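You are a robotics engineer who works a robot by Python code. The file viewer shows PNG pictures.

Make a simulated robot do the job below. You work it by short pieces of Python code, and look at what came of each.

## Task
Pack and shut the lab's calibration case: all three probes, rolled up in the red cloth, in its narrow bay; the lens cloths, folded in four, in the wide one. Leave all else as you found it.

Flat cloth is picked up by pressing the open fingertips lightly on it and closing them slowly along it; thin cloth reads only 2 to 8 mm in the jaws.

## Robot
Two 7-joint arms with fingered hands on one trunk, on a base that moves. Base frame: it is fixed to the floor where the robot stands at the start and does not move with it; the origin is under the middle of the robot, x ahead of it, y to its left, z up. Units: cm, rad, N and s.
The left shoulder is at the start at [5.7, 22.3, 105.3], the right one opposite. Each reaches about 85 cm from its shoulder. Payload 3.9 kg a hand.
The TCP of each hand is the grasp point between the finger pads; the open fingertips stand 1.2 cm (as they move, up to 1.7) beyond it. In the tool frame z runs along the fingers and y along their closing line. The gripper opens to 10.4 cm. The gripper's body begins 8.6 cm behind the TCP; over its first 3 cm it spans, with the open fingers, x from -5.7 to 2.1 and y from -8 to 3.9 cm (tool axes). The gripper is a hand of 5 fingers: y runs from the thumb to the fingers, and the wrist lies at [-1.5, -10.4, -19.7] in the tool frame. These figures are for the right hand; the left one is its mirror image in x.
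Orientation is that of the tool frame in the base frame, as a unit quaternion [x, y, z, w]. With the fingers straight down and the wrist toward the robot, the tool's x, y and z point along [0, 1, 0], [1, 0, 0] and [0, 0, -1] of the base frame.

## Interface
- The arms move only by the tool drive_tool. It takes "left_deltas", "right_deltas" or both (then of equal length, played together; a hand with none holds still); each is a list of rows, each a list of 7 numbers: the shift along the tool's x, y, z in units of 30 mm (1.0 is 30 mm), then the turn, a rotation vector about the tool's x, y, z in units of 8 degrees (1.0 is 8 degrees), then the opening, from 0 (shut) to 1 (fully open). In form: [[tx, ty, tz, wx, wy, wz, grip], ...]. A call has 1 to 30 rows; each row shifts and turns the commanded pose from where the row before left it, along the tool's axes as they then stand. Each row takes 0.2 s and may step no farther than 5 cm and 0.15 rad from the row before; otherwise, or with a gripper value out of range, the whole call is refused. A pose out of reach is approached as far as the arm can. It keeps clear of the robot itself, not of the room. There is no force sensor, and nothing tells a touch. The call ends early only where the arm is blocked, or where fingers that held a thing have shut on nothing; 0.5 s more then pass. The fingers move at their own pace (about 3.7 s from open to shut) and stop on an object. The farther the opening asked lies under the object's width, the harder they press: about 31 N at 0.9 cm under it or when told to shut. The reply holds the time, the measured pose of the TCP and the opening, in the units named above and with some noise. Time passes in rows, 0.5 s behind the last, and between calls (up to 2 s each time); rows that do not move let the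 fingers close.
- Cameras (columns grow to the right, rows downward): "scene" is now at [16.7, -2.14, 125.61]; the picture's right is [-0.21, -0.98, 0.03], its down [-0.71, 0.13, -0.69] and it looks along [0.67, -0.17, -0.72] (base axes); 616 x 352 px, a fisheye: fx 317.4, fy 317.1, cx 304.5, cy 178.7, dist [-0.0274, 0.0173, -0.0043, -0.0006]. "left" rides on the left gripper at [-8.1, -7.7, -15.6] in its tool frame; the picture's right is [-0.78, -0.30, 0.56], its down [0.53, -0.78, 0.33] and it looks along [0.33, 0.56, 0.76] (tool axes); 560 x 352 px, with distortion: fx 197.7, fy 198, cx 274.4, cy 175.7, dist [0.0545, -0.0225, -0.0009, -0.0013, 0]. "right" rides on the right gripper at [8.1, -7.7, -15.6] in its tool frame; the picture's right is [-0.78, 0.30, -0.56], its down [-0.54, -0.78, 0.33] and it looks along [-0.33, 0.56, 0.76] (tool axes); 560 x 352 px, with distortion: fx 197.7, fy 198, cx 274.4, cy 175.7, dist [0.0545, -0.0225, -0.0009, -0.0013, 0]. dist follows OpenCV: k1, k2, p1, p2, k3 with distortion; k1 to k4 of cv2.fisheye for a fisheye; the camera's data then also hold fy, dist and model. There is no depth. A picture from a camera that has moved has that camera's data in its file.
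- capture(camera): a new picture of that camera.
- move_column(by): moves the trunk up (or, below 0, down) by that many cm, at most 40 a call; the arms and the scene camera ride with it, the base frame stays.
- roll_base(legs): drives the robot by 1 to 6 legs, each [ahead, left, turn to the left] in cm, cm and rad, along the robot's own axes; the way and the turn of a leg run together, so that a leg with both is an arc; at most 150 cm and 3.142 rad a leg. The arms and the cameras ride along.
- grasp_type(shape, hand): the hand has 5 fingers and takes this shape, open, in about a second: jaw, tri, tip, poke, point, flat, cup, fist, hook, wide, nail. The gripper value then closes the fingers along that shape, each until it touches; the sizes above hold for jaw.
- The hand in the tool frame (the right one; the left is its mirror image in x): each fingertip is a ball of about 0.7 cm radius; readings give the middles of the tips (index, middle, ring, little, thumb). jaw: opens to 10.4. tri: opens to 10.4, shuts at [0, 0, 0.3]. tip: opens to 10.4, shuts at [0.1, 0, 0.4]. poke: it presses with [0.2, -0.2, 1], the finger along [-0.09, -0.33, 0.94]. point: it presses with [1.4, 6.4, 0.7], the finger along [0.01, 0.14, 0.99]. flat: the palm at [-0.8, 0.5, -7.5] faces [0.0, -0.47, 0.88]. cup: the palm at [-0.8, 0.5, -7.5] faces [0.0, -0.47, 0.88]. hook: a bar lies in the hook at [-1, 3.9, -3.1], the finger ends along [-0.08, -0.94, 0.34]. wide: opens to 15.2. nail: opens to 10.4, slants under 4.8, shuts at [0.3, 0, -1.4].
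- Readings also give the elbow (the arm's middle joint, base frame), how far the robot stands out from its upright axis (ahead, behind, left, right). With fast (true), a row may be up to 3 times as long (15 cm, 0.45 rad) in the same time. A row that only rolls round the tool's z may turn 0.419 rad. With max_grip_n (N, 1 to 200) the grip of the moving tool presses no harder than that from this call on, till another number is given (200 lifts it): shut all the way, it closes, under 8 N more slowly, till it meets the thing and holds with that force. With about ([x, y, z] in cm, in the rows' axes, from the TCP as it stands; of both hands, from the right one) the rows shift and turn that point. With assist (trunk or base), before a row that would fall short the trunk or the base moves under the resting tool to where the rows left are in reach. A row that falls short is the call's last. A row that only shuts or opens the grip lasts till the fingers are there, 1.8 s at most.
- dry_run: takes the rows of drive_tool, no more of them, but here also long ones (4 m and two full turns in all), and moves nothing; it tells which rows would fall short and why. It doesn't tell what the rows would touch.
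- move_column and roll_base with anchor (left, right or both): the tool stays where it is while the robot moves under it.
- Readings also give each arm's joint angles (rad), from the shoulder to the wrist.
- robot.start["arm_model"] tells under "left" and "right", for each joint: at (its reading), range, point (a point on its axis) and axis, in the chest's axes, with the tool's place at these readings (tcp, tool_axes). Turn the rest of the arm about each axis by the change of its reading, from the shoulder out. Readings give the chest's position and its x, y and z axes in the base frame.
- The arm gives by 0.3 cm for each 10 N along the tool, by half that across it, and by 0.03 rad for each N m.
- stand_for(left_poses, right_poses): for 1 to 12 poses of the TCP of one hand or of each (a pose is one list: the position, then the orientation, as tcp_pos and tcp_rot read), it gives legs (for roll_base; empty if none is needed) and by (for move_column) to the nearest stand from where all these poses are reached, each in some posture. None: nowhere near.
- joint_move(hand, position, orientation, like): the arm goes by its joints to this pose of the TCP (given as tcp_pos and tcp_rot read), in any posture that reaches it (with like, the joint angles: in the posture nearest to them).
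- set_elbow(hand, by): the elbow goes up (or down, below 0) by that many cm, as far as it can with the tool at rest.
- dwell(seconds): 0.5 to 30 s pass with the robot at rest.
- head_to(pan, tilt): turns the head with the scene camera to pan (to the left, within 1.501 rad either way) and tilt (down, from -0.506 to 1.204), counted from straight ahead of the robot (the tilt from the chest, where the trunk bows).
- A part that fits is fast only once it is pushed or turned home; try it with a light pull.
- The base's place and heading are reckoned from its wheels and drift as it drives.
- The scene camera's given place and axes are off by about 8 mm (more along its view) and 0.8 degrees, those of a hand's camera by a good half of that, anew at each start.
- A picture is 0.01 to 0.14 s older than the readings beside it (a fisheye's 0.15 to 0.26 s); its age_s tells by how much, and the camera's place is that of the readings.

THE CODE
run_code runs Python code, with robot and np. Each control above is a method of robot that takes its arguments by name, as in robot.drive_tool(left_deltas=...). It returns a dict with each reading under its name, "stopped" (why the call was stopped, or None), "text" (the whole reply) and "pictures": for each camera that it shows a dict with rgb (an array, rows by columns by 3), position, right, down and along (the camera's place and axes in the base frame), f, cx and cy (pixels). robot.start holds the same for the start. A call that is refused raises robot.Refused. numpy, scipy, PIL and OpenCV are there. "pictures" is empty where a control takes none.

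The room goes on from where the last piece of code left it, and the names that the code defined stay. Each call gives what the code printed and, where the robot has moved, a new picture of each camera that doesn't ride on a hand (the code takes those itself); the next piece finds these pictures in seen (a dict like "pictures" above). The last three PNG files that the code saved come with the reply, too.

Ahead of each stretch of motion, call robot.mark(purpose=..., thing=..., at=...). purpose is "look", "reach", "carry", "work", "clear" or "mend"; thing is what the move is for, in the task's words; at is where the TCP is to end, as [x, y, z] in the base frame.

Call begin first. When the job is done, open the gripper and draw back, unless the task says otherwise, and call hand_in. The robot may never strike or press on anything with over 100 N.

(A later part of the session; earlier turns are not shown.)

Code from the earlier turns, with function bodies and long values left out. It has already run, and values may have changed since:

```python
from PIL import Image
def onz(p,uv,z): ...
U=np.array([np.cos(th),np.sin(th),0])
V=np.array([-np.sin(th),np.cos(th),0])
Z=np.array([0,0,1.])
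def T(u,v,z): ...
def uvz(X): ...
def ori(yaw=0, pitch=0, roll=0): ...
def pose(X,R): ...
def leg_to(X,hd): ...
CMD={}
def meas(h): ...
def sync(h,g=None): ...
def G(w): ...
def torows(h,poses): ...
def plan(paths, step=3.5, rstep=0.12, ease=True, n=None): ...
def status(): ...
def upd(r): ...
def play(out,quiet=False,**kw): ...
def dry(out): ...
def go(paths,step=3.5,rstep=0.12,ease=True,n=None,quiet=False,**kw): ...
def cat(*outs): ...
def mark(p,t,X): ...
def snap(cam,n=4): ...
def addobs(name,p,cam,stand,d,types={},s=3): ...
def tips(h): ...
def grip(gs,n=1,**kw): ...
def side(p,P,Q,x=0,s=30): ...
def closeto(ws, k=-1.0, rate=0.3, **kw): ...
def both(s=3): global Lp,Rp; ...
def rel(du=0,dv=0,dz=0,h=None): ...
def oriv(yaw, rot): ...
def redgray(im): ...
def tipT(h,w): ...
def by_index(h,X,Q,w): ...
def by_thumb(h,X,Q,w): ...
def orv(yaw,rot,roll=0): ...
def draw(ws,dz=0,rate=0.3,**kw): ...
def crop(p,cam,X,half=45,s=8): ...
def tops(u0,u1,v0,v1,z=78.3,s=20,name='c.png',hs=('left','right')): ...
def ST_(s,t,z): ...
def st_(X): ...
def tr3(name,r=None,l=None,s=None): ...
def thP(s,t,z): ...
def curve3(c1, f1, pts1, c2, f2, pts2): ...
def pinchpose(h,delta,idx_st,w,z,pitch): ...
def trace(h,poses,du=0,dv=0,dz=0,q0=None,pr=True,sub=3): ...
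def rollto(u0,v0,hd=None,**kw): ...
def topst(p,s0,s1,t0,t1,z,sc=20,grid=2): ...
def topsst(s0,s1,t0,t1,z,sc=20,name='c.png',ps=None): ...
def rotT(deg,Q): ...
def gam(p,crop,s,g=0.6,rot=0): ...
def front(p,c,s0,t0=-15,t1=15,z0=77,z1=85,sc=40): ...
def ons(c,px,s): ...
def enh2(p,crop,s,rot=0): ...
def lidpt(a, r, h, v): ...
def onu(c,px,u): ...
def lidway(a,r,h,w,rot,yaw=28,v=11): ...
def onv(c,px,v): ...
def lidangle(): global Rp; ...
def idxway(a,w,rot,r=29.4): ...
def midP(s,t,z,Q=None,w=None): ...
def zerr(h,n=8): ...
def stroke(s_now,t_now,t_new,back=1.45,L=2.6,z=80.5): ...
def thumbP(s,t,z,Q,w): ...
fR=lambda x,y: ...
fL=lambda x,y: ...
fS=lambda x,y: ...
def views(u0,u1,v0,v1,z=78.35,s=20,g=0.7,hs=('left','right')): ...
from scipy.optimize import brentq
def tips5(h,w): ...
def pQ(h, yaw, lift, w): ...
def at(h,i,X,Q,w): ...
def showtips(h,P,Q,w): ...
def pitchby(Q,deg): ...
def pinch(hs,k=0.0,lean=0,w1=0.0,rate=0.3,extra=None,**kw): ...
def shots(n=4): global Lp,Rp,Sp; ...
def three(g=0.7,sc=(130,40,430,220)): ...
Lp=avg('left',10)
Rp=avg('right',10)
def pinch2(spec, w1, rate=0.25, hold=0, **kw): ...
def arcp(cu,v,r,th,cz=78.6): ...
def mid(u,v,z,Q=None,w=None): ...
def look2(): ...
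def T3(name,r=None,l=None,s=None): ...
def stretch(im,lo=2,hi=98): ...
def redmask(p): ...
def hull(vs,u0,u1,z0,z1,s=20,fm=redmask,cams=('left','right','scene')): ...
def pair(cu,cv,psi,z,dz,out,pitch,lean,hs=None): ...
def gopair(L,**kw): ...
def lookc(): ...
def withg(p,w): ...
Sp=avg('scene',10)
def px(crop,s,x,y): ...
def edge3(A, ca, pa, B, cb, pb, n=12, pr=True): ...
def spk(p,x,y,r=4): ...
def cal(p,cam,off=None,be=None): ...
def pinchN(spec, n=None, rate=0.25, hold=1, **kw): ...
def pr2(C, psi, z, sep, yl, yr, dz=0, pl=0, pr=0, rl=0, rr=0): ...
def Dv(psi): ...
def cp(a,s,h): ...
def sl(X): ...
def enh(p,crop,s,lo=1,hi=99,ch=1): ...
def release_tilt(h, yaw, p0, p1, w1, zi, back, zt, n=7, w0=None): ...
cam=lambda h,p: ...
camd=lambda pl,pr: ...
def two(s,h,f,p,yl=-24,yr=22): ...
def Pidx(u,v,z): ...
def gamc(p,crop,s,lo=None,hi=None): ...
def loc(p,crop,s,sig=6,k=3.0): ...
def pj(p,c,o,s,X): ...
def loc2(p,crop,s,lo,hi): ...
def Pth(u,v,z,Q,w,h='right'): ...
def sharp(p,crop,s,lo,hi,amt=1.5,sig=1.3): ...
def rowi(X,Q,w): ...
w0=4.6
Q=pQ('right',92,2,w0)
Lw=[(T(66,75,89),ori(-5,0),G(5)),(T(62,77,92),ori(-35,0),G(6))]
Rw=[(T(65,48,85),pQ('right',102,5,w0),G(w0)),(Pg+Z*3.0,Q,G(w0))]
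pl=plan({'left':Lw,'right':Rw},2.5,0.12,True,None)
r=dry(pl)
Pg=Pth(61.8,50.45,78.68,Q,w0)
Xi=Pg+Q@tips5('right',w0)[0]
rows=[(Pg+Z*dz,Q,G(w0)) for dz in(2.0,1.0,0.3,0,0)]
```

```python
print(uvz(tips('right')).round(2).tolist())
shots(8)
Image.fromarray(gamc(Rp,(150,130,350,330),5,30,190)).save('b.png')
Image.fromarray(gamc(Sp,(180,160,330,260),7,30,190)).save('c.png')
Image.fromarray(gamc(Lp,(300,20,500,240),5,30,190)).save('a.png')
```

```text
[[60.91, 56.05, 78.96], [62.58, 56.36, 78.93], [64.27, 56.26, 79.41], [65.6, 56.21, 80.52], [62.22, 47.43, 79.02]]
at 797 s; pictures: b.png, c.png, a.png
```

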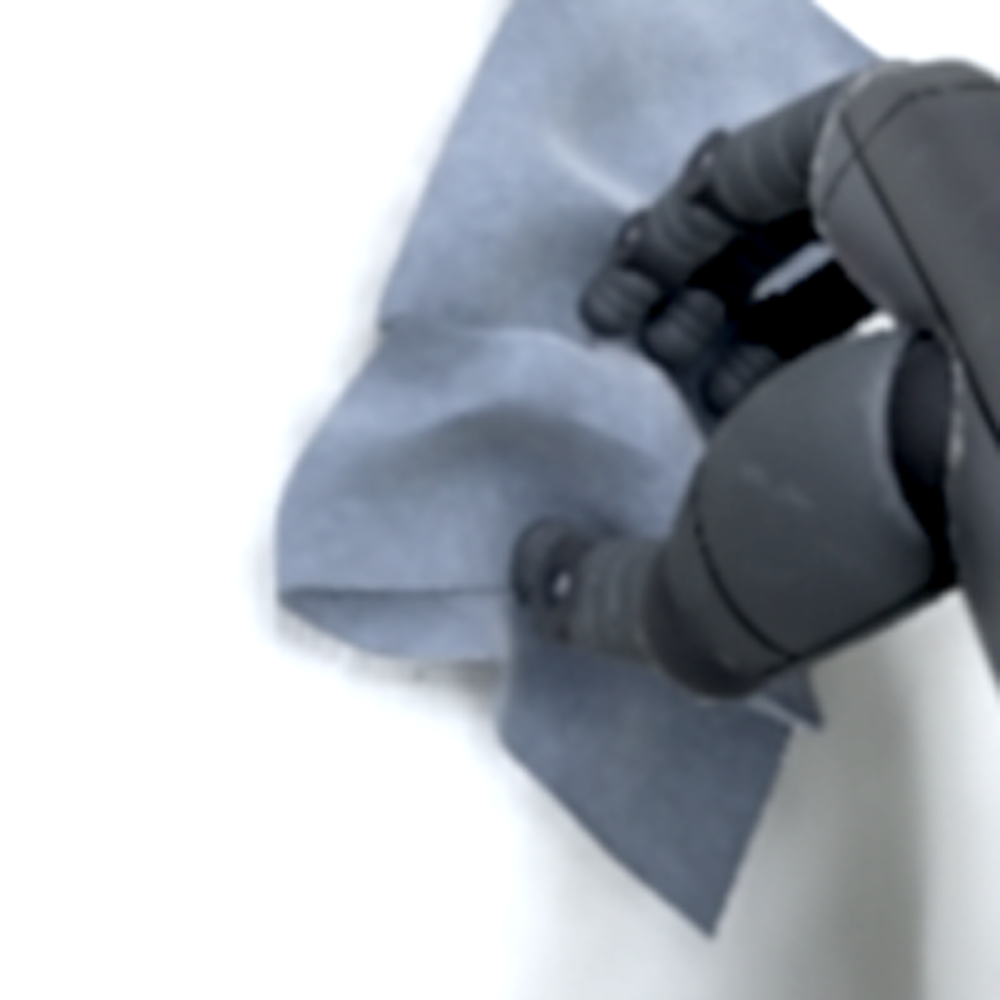

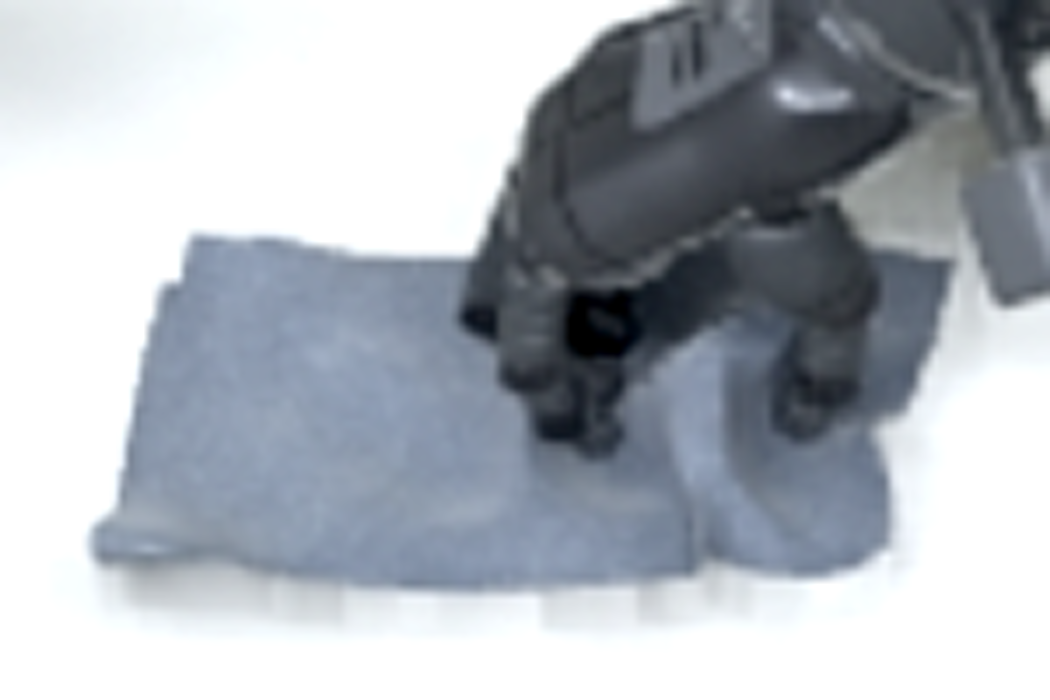

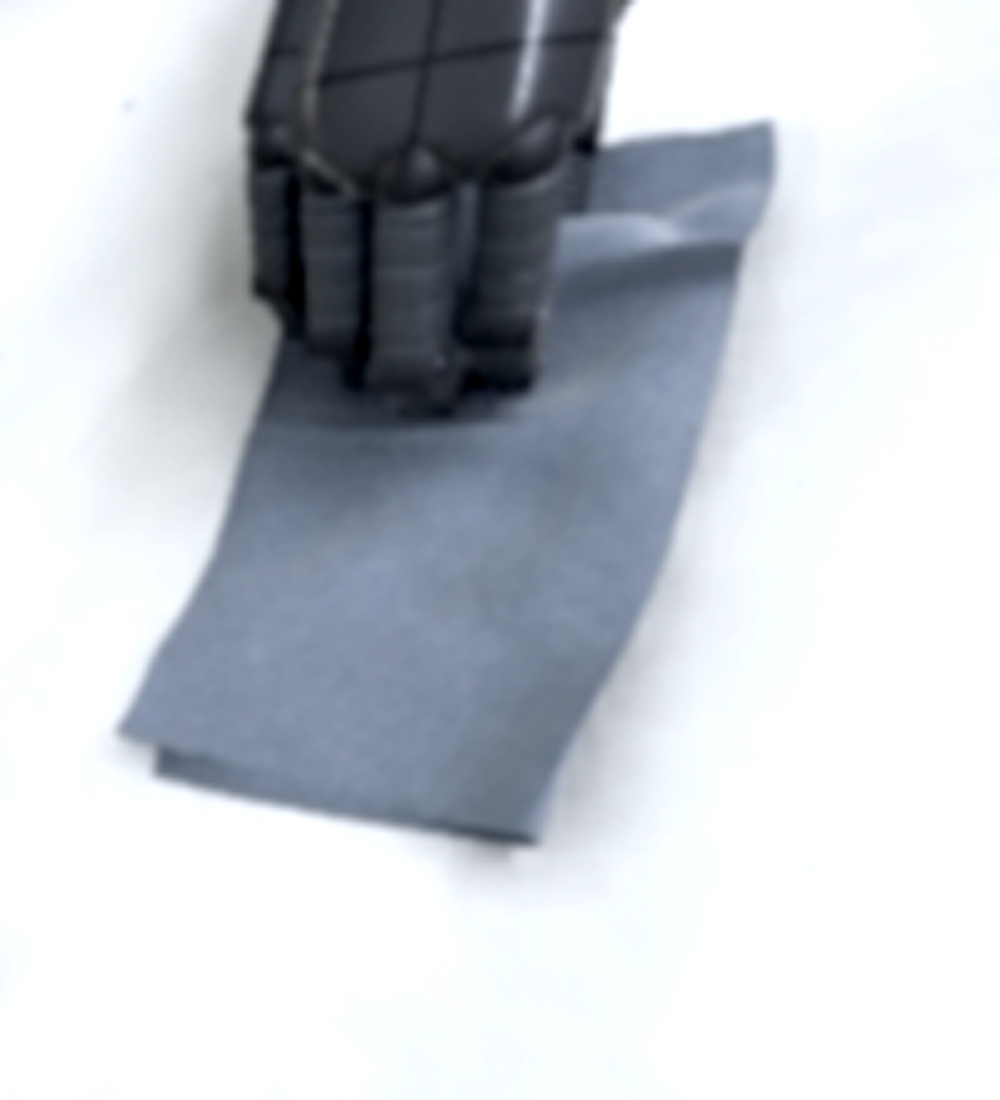

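```python
P,Qc,g=CMD['right']
rows=[(P,Qc,G(7.8))]+[(P+Z*dz,Qc,G(8.2)) for dz in(0.7,1.8,3.2,4.2)]
play({'right':rows})
shots(8)
print(uvz(tips('right')).round(2).tolist())
Image.fromarray(gamc(Rp,(130,90,350,330),4,30,190)).save('b.png')
Image.fromarray(gamc(Sp,(180,160,330,260),7,30,190)).save('c.png')
Image.fromarray(gamc(Lp,(300,20,500,240),5,30,190)).save('a.png')
```

```text
left at [62.03 77.04 91.98] err [ 0.03  0.04 -0.02] rot [ 0.1 -0.3 -0.1] w 5.97 q [ 2.23  1.24 -1.99  1.67  1.88 -0.97 -0.27] elb [ 25.  94. 111.]
right at [61.85 52.06 83.22] err [-0.11 -0.11 -0.01] rot [-0.1  0.1  0. ] w 8.02 q [ 1.55  0.14 -1.34  1.22  1.7  -1.14 -0.68] elb [ 47.  16. 100.]
chest [ 10.63  41.2  105.99] clock 798.9
[[60.86, 56.81, 82.91], [62.58, 57.0, 82.98], [64.22, 57.24, 83.34], [65.57, 57.05, 84.79], [62.27, 47.14, 82.85]]
at 799 s; pictures: scene, b.png, c.png, a.png
```

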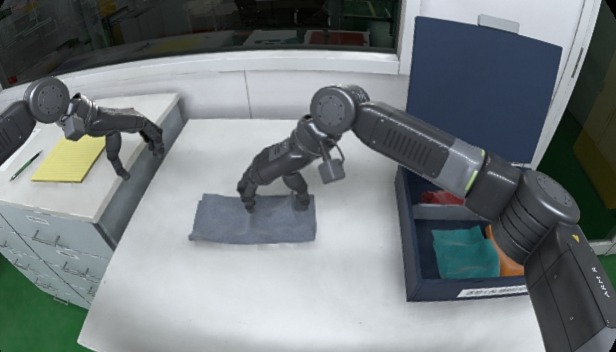

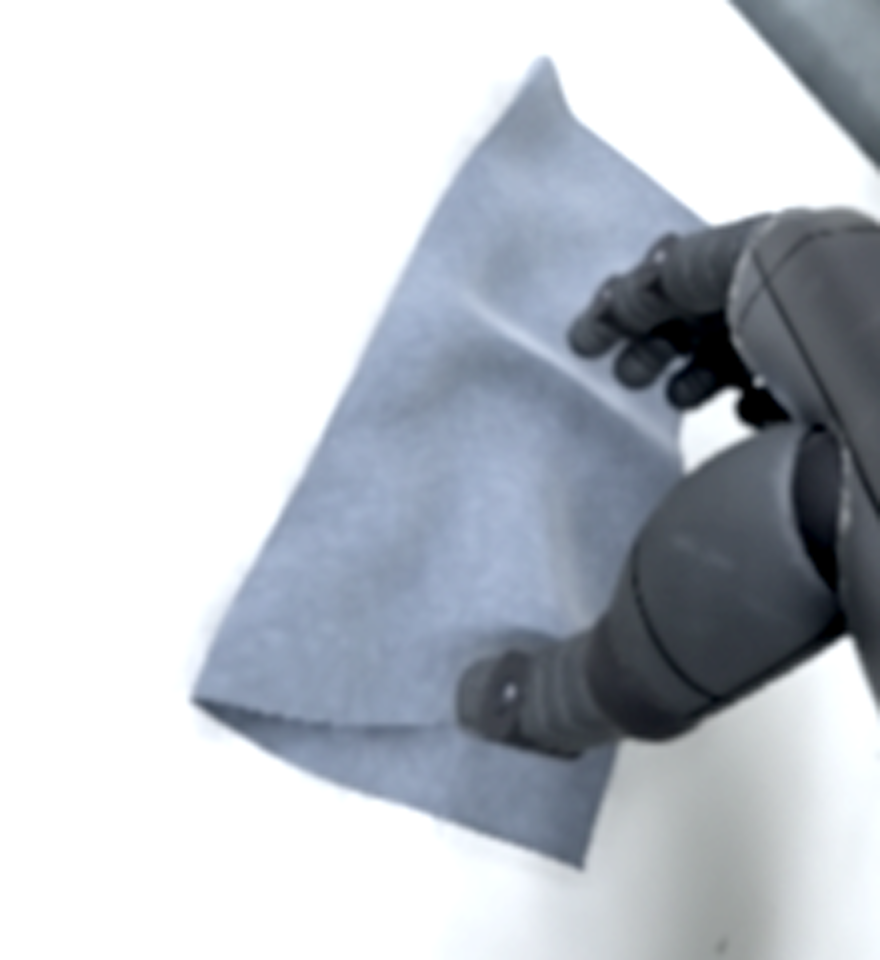

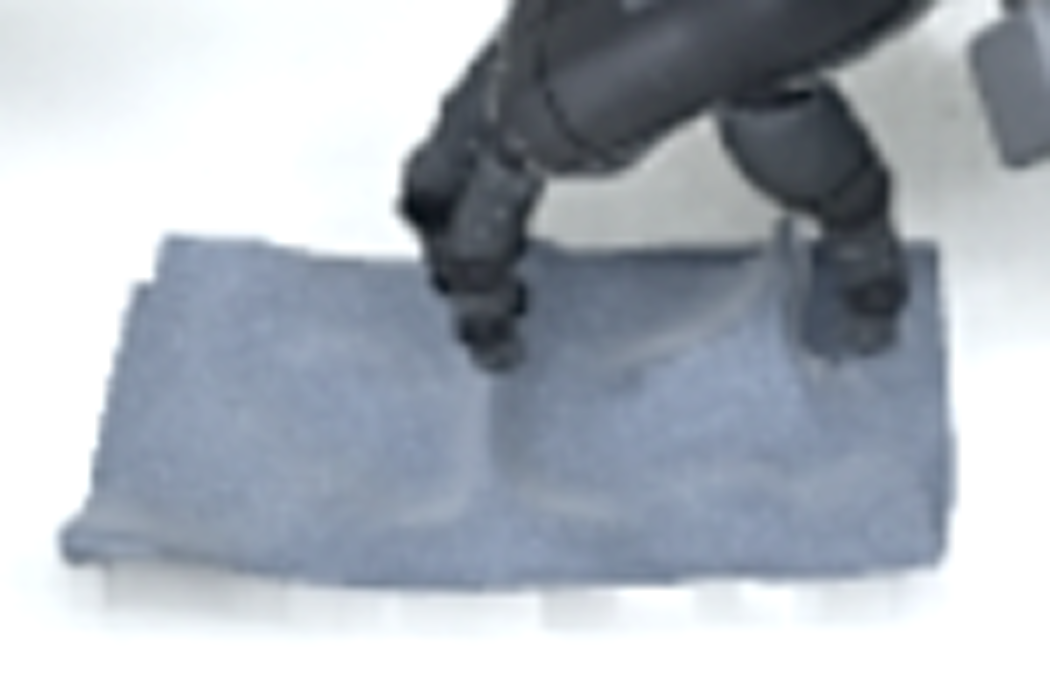

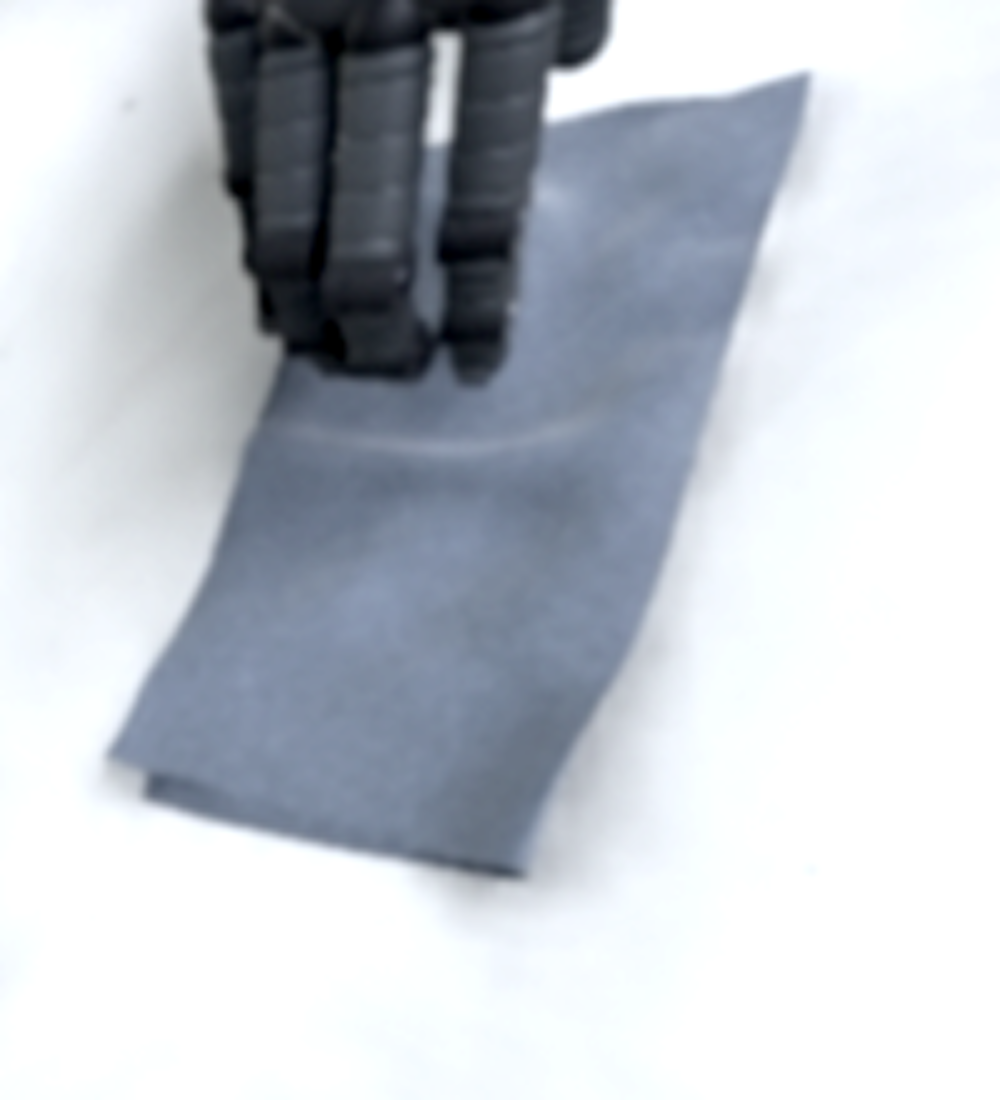

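```python
views(52,74,40,74,78.5,28,0.7,hs=())
Image.fromarray(gamc(Sp,(270,180,325,235),16,40,170)).save('b.png')
```

```text
at 799 s; pictures: a.png, c.png, b.png
```

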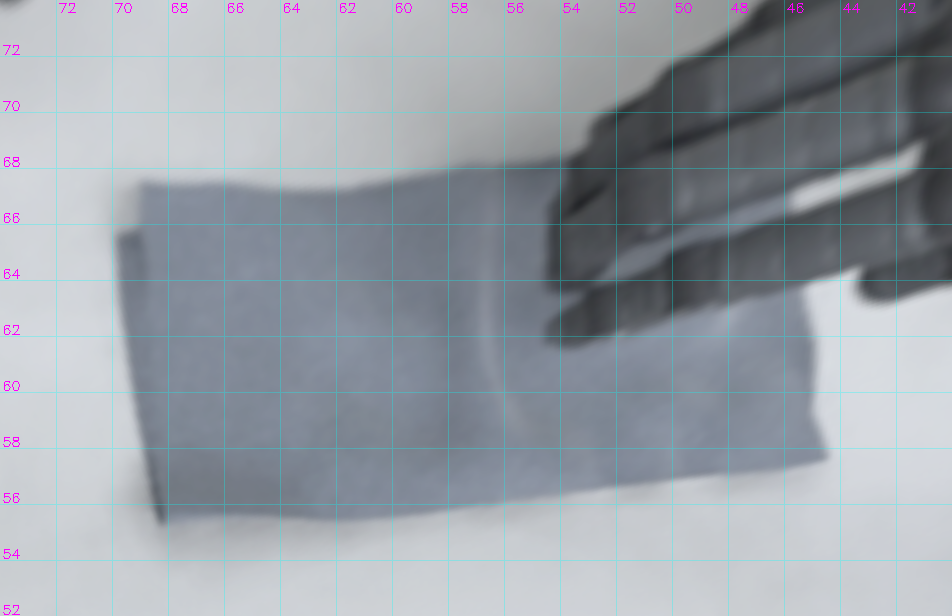

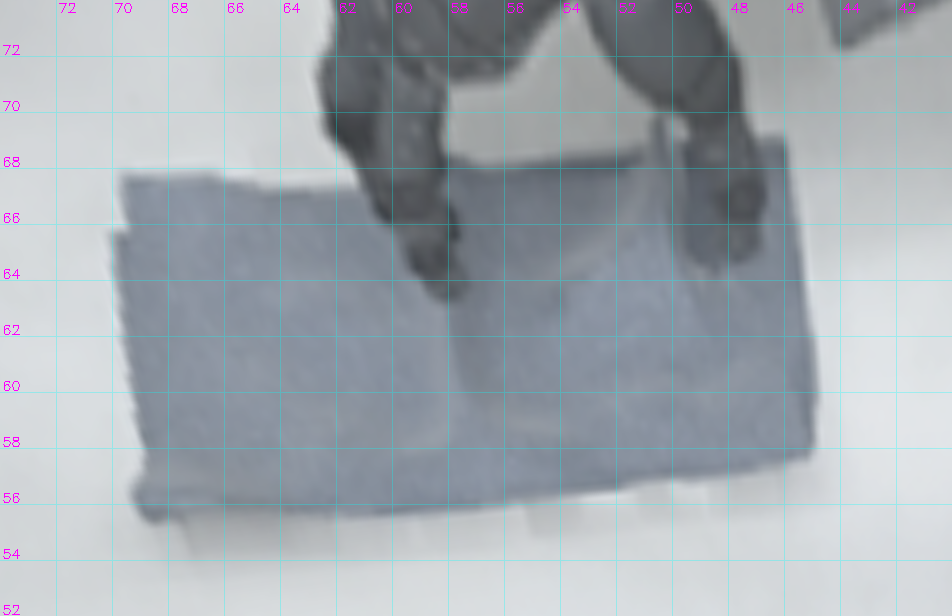

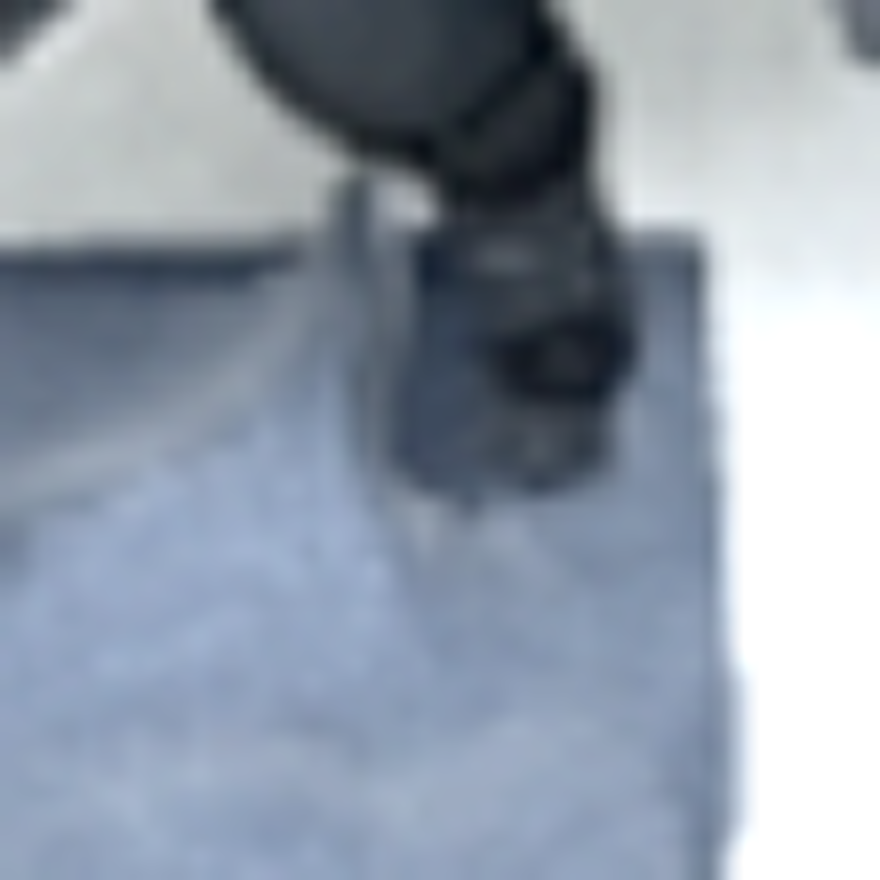

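```python
Q2=pQ('right',95.5,-1,6.8)
mark('reach','grey lens cloth, second fold',T(62,57.2,79))
go({'right':[(T(62,57.2,84),Q2,G(6.8))]},n=5)
shots(12)
Image.fromarray(gamc(Rp,(170,200,330,352),6,30,190)).save('b.png')
Image.fromarray(gamc(Sp,(265,175,325,250),14,40,170)).save('c.png')
```

```text
left at [62.03 77.04 91.98] err [ 0.03  0.04 -0.02] rot [ 0.1 -0.3 -0.1] w 5.97 q [ 2.23  1.24 -2.    1.67  1.88 -0.97 -0.26] elb [ 25.  94. 111.]
right at [61.9  57.12 83.95] err [-0.1  -0.08 -0.05] rot [-0.1  0.  -0.1] w 6.67 q [ 1.59 -0.03 -1.37  1.    1.77 -1.16 -0.72] elb [ 47.  22. 101.]
chest [ 10.62  41.25 106.02] clock 800.4
at 800 s; pictures: scene, b.png, c.png
```

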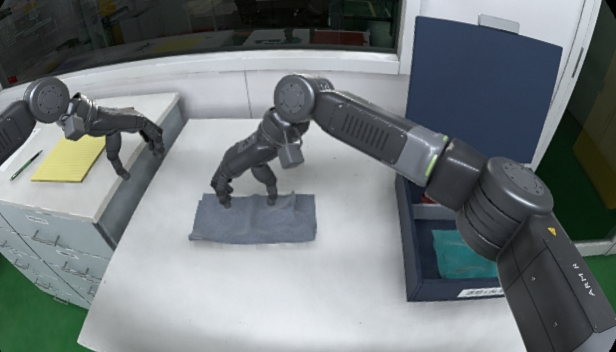

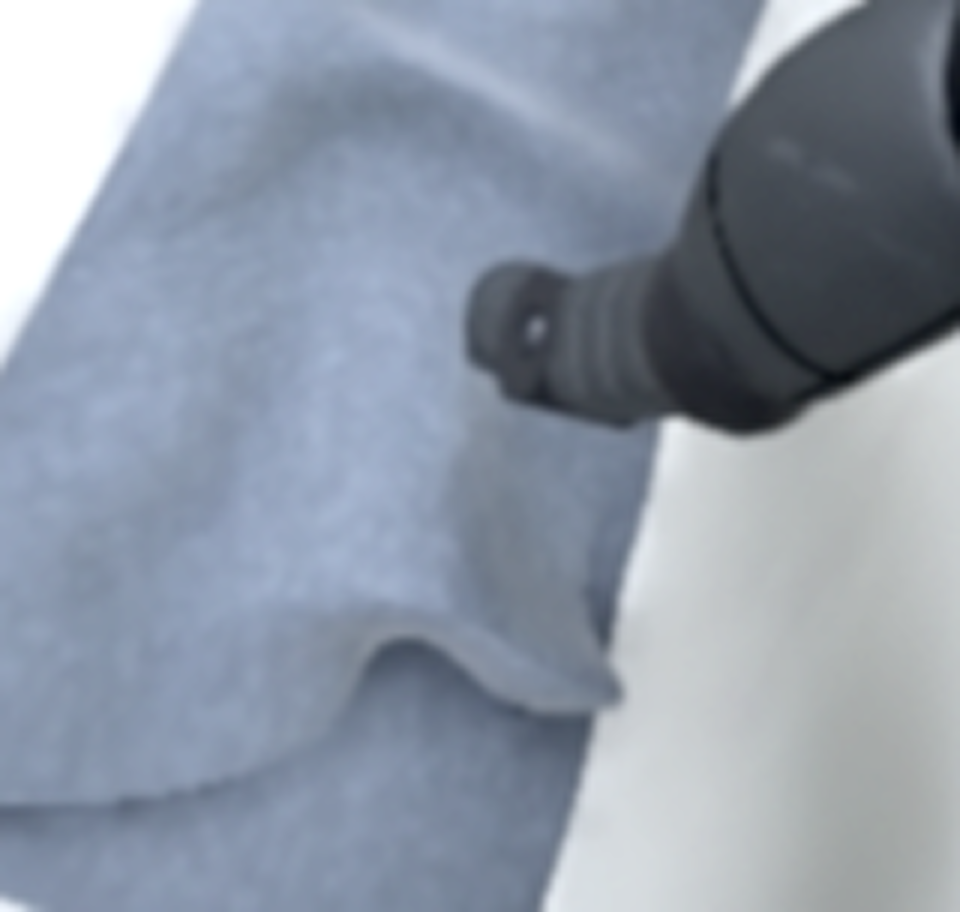

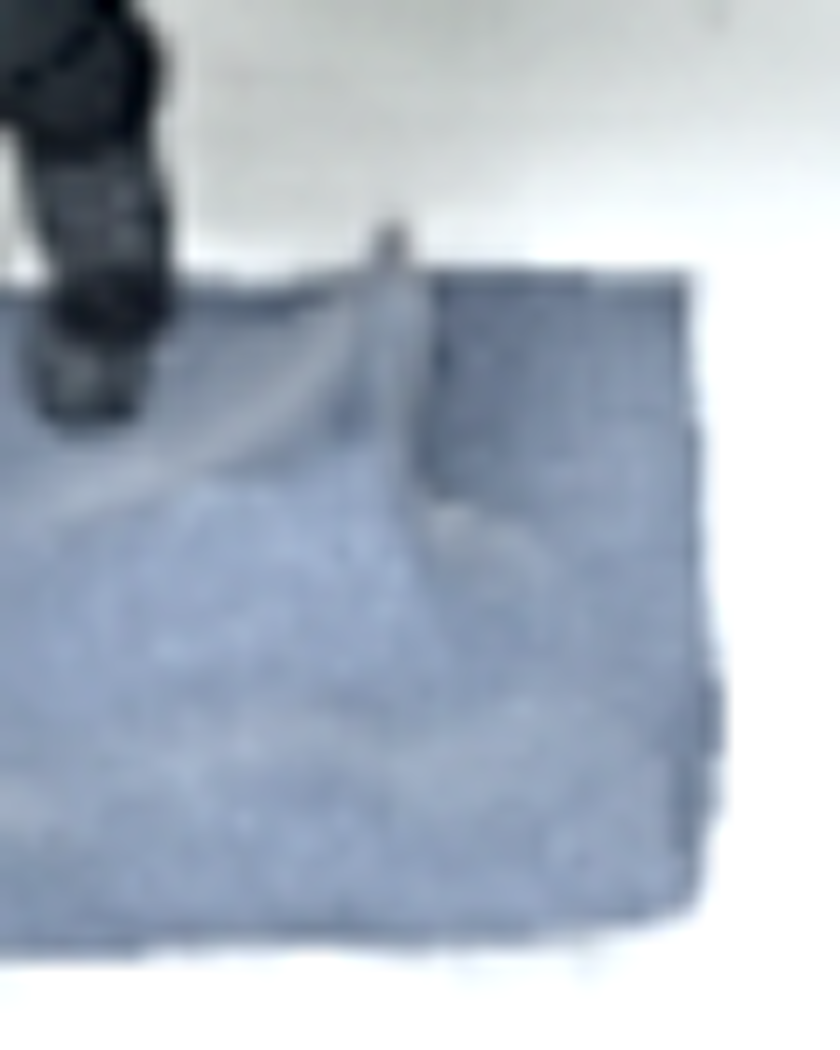

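```python
Ro=(170,200);So=(265,175)
T3('C',r=px(Ro,6,621,694),s=px(So,14,392,220))
T3('arch',r=px(Ro,6,400,640),s=px(So,14,430,470))
views(52,74,40,74,78.5,28,0.7,hs=())
print(uvz(cal(Rp,'right')['position']),uvz(cal(Sp,'scene')['position']))
```

```text
C [68.7  50.07 79.91] [1.5, 0.6]
arch [65.24 49.29 78.42] [0.4, 0.2]
[ 54.71  47.96 100.34] [ 25.05  42.28 126.13]
at 800 s; pictures: a.png, b.png, c.png
```

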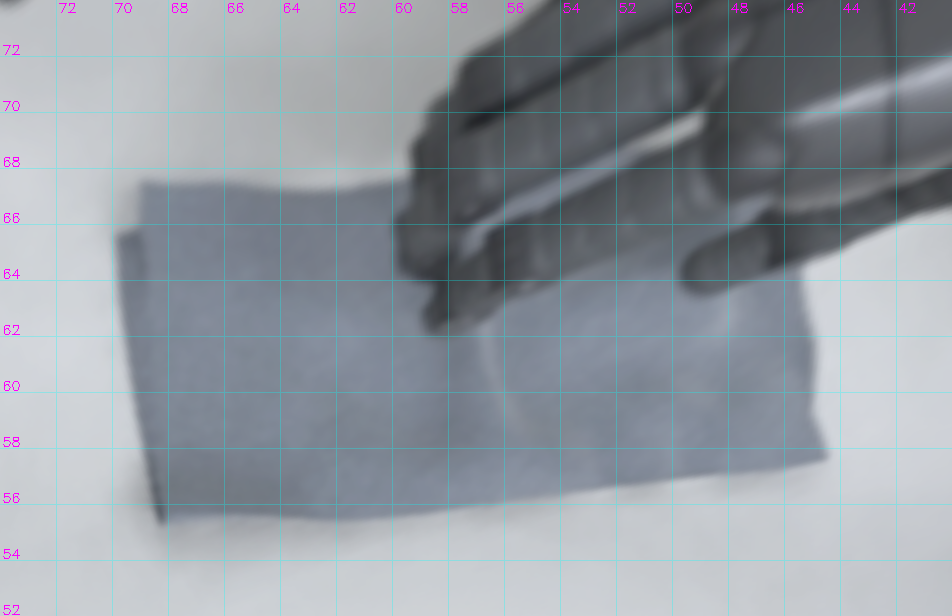

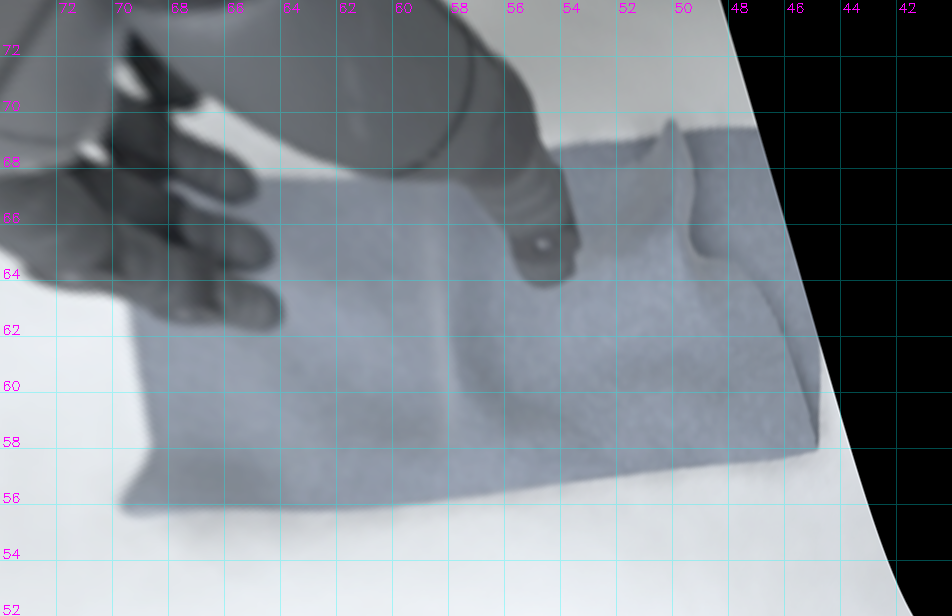

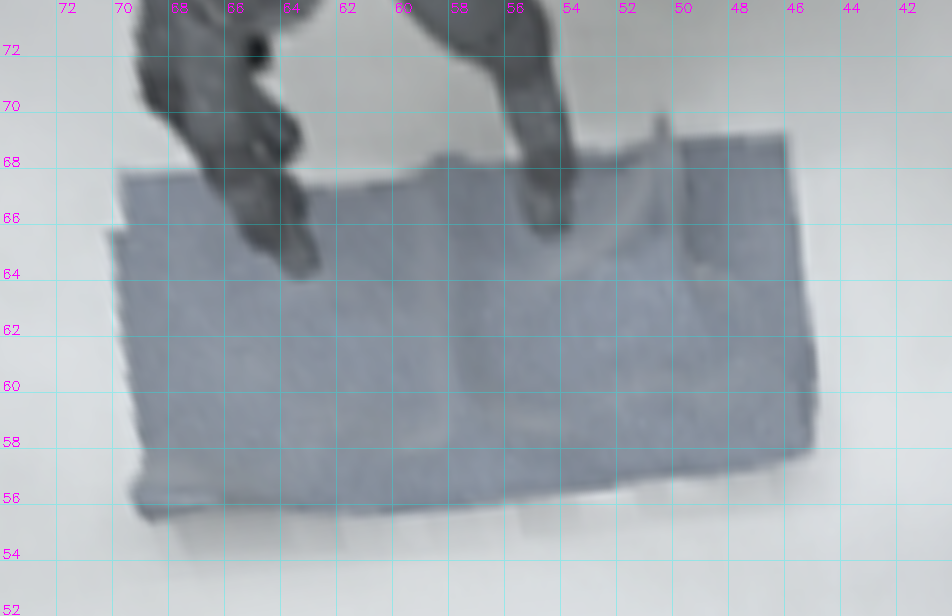

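```python
def Qlev(h,yaw,lift,w,dth):
    r=-lift if h=='right' else lift
    f=lambda p:(lambda t:t[4,2]-t[0,2]-dth)(tips5(h,w)@ori(yaw,p,r).T)
    return ori(yaw,brentq(f,-30,30),r)
yaw=101;w0=5.0
Q=Qlev('right',yaw,2,w0,0.2)
Pg=Pth(66.4,53.0,78.8,Q,w0); showtips('right',Pg,Q,w0)
Xi=Pg+Q@tips5('right',w0)[0]
rows=plan({'right':[(Pg+Z*2.5,Q,G(w0)),(Pg+Z*0.4,Q,G(w0))]},1.7,0.12,True,None)['right']
rows+=[(Pg,Q,G(w0))]
n=11
for i in range(1,n+1):
    f=i/n; w=w0+5.0*f; Qi=Qlev('right',yaw,2,w,0.2-0.15*max(0,(f-0.6)/0.4)); rows.append((at('right',0,Xi,Qi,w),Qi,G(w)))
showtips('right',rows[-1][0],rows[-1][1],10.0)
Pe,Qe,_=rows[-1]
rows+=[(Pe+Z*dz,Qe,G(w)) for dz,w in((0.0,10.4),(0.8,10.4),(2.0,10.4),(3.3,10.4))]
print(len(rows))
mark('mend','grey lens cloth, standing corner',Pe)
play({'right':rows})
shots(8)
views(52,74,40,74,78.5,28,0.7,hs=())
```

```text
right [65.76 56.22 79.05] [[64.6, 59.2, 78.6], [66.2, 59.6, 78.7], [67.8, 59.9, 79.1], [69.2, 60.5, 80.4], [66.4, 53.0, 78.8]]
right [66.24 53.76 78.98] [[64.6, 59.2, 78.6], [66.2, 59.6, 78.7], [67.8, 59.9, 79.1], [69.2, 60.4, 80.4], [67.4, 48.1, 78.6]]
21
left at [62.02 77.05 91.95] err [ 0.02  0.05 -0.05] rot [ 0.1 -0.3 -0.1] w 5.97 q [ 2.23  1.24 -2.    1.67  1.88 -0.97 -0.27] elb [ 25.  94. 111.]
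right at [66.2  53.64 82.21] err [-0.04 -0.11 -0.07] rot [ 0.1 -0.1 -0.3] w 9.62 q [ 1.63 -0.04 -1.46  0.8   1.95 -1.17 -1.04] elb [ 47.  22. 102.]
chest [ 10.64  41.23 106.01] clock 809.9
at 811 s; pictures: scene, a.png, b.png, c.png
```

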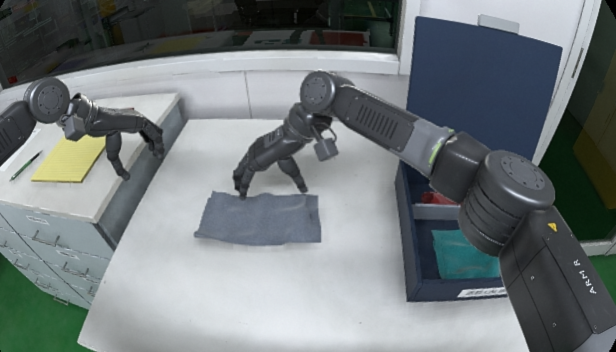

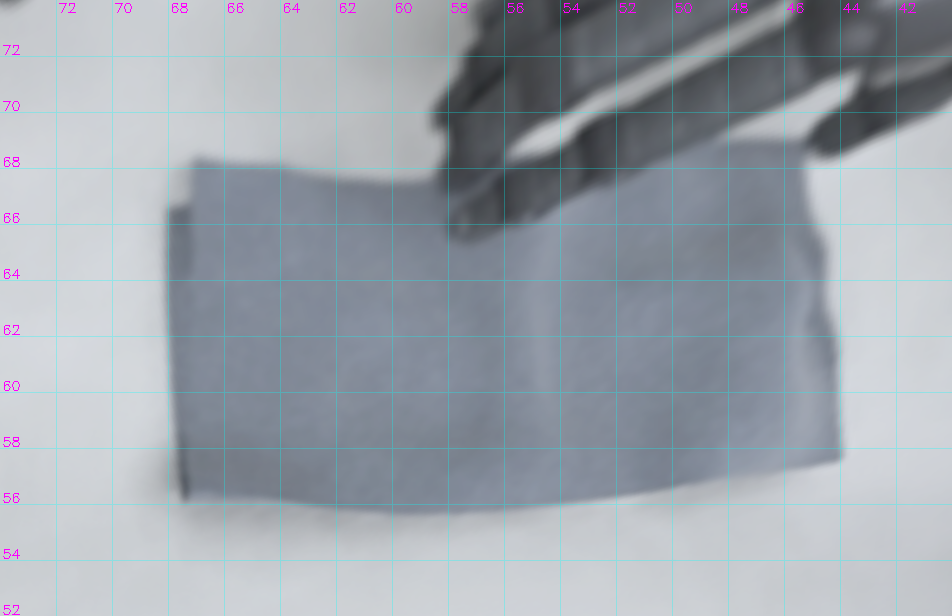

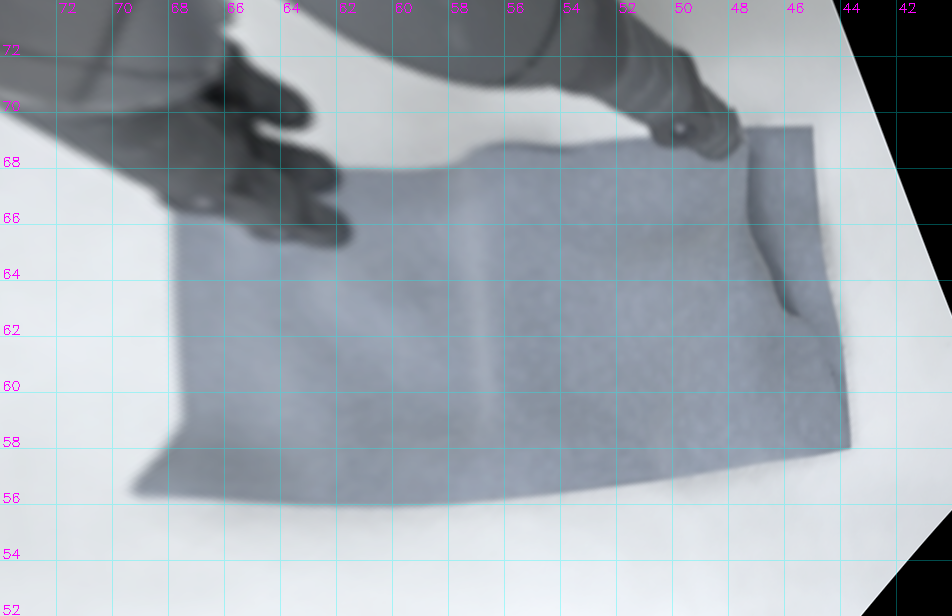

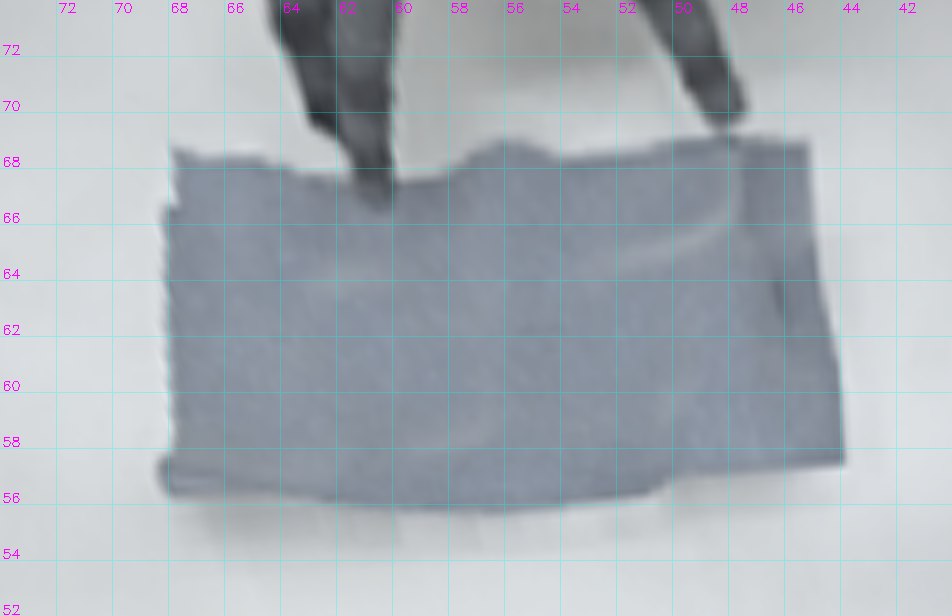

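```python
w0=6.8
Q2=pQ('right',95,-1,w0)
tp=tips5('right',w0)@Q2.T
Pg=T(62.0,56.15,78.65)-Z*tp[4,2]; showtips('right',Pg,Q2,w0)
mark('reach','grey lens cloth, second fold',Pg)
go({'right':[(Pg+Z*2.6+U*0.3,Q2,G(w0)),(Pg+Z*1.6,Q2,G(w0))]},n=7)
shots(6)
print(uvz(tips('right')).round(2).tolist())
views(52,74,40,74,78.5,28,0.7,hs=('right',))
```

```text
right [62.   56.15 78.99] [[61.0, 60.2, 78.6], [62.7, 60.4, 78.6], [64.4, 60.5, 78.9], [65.8, 60.9, 80.2], [62.4, 52.0, 78.6]]
left at [62.04 77.03 91.96] err [ 0.04  0.03 -0.04] rot [ 0.1 -0.3 -0.1] w 5.97 q [ 2.23  1.24 -2.    1.67  1.88 -0.97 -0.27] elb [ 25.  94. 111.]
right at [61.91 56.05 80.55] err [-0.09 -0.1  -0.04] rot [0.1 0.1 0.2] w 6.81 q [ 1.59  0.01 -1.5   1.02  1.87 -1.05 -0.76] elb [ 47.  21. 101.]
chest [ 10.64  41.23 106.01] clock 812.8
[[61.02, 60.08, 80.18], [62.62, 60.25, 80.16], [64.28, 60.47, 80.57], [65.82, 60.66, 81.85], [62.33, 51.99, 80.17]]
at 813 s; pictures: scene, a.png, b.png, c.png
```

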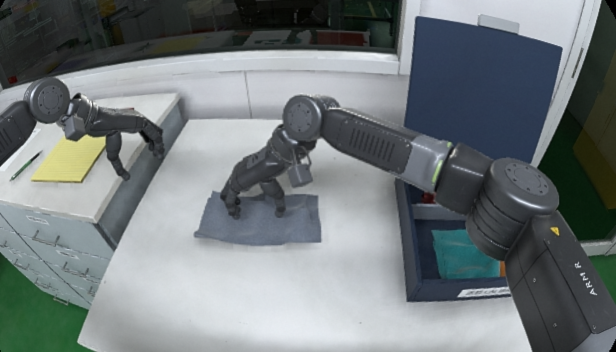

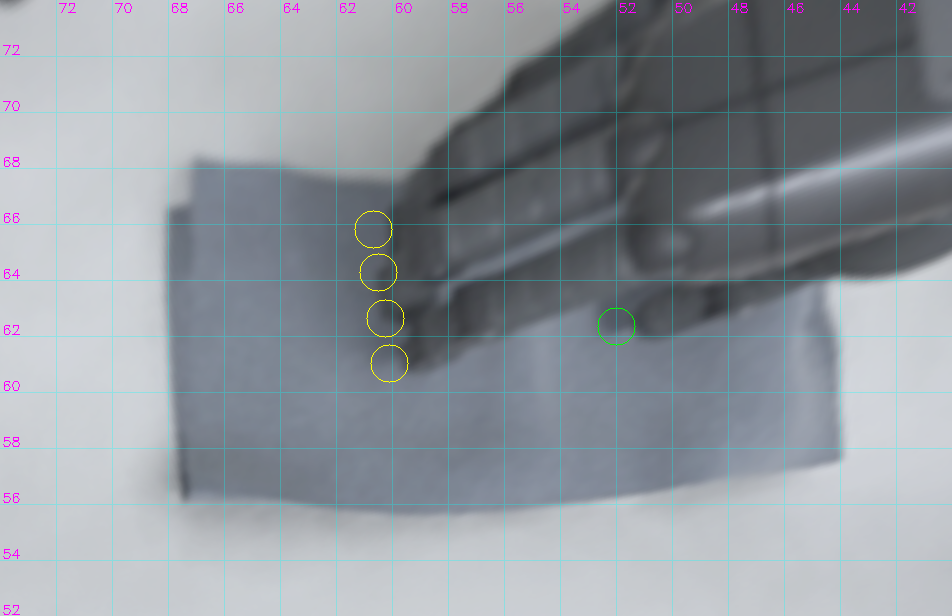

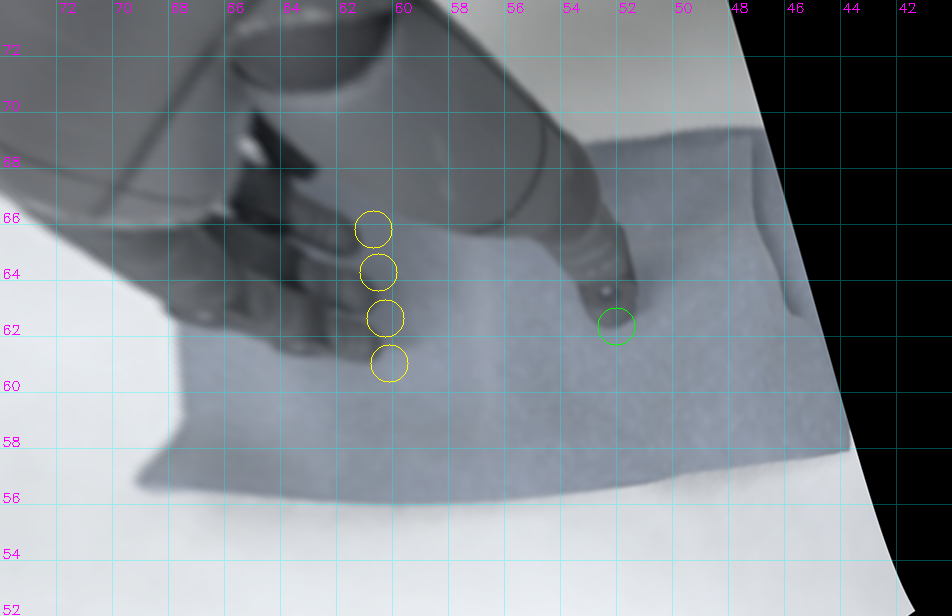

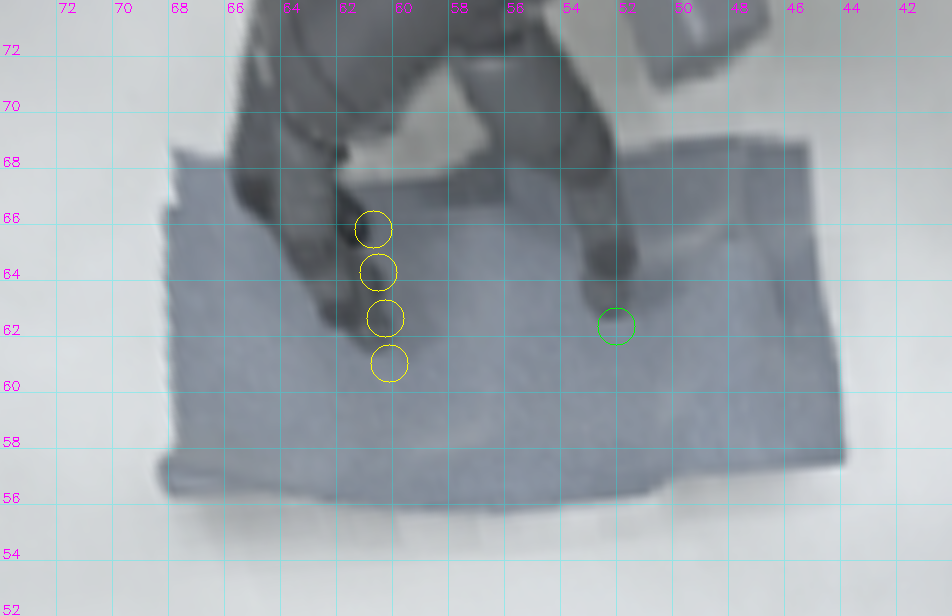

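```python
Pg2=Pg+V*0.08+U*0.05
rows=[(Pg2+Z*dz,Q2,G(w0)) for dz in(0.8,0.25,0)]
n=19
rows+=[(Pg2+Z*0.1*i/n,Q2,G(w0*(1-i/n))) for i in range(1,n+1)]
rows+=[rows[-1]]*2
mark('work','grey lens cloth, second fold',Pg2)
play({'right':rows},max_grip_n=15)
shots(8)
Image.fromarray(gam(Rp,(120,90,380,340),4,0.7)).save('b.png')
Image.fromarray(gamc(Sp,(180,150,330,260),7,30,190)).save('c.png')
Image.fromarray(gamc(Lp,(300,20,500,240),5,30,190)).save('a.png')
```

```text
left at [62.02 77.03 91.97] err [ 0.02  0.03 -0.03] rot [ 0.1 -0.3 -0.1] w 5.97 q [ 2.23  1.24 -2.    1.67  1.88 -0.97 -0.27] elb [ 25.  94. 111.]
right at [61.99 56.16 79.26] err [-0.06 -0.07  0.17] rot [0.1 0.1 0.2] w 0.99 q [ 1.57  0.   -1.5   1.    1.86 -1.04 -0.78] elb [ 47.  21. 100.]
chest [ 10.59  41.22 106.02] clock 820.5
at 821 s; pictures: scene, b.png, c.png, a.png
```

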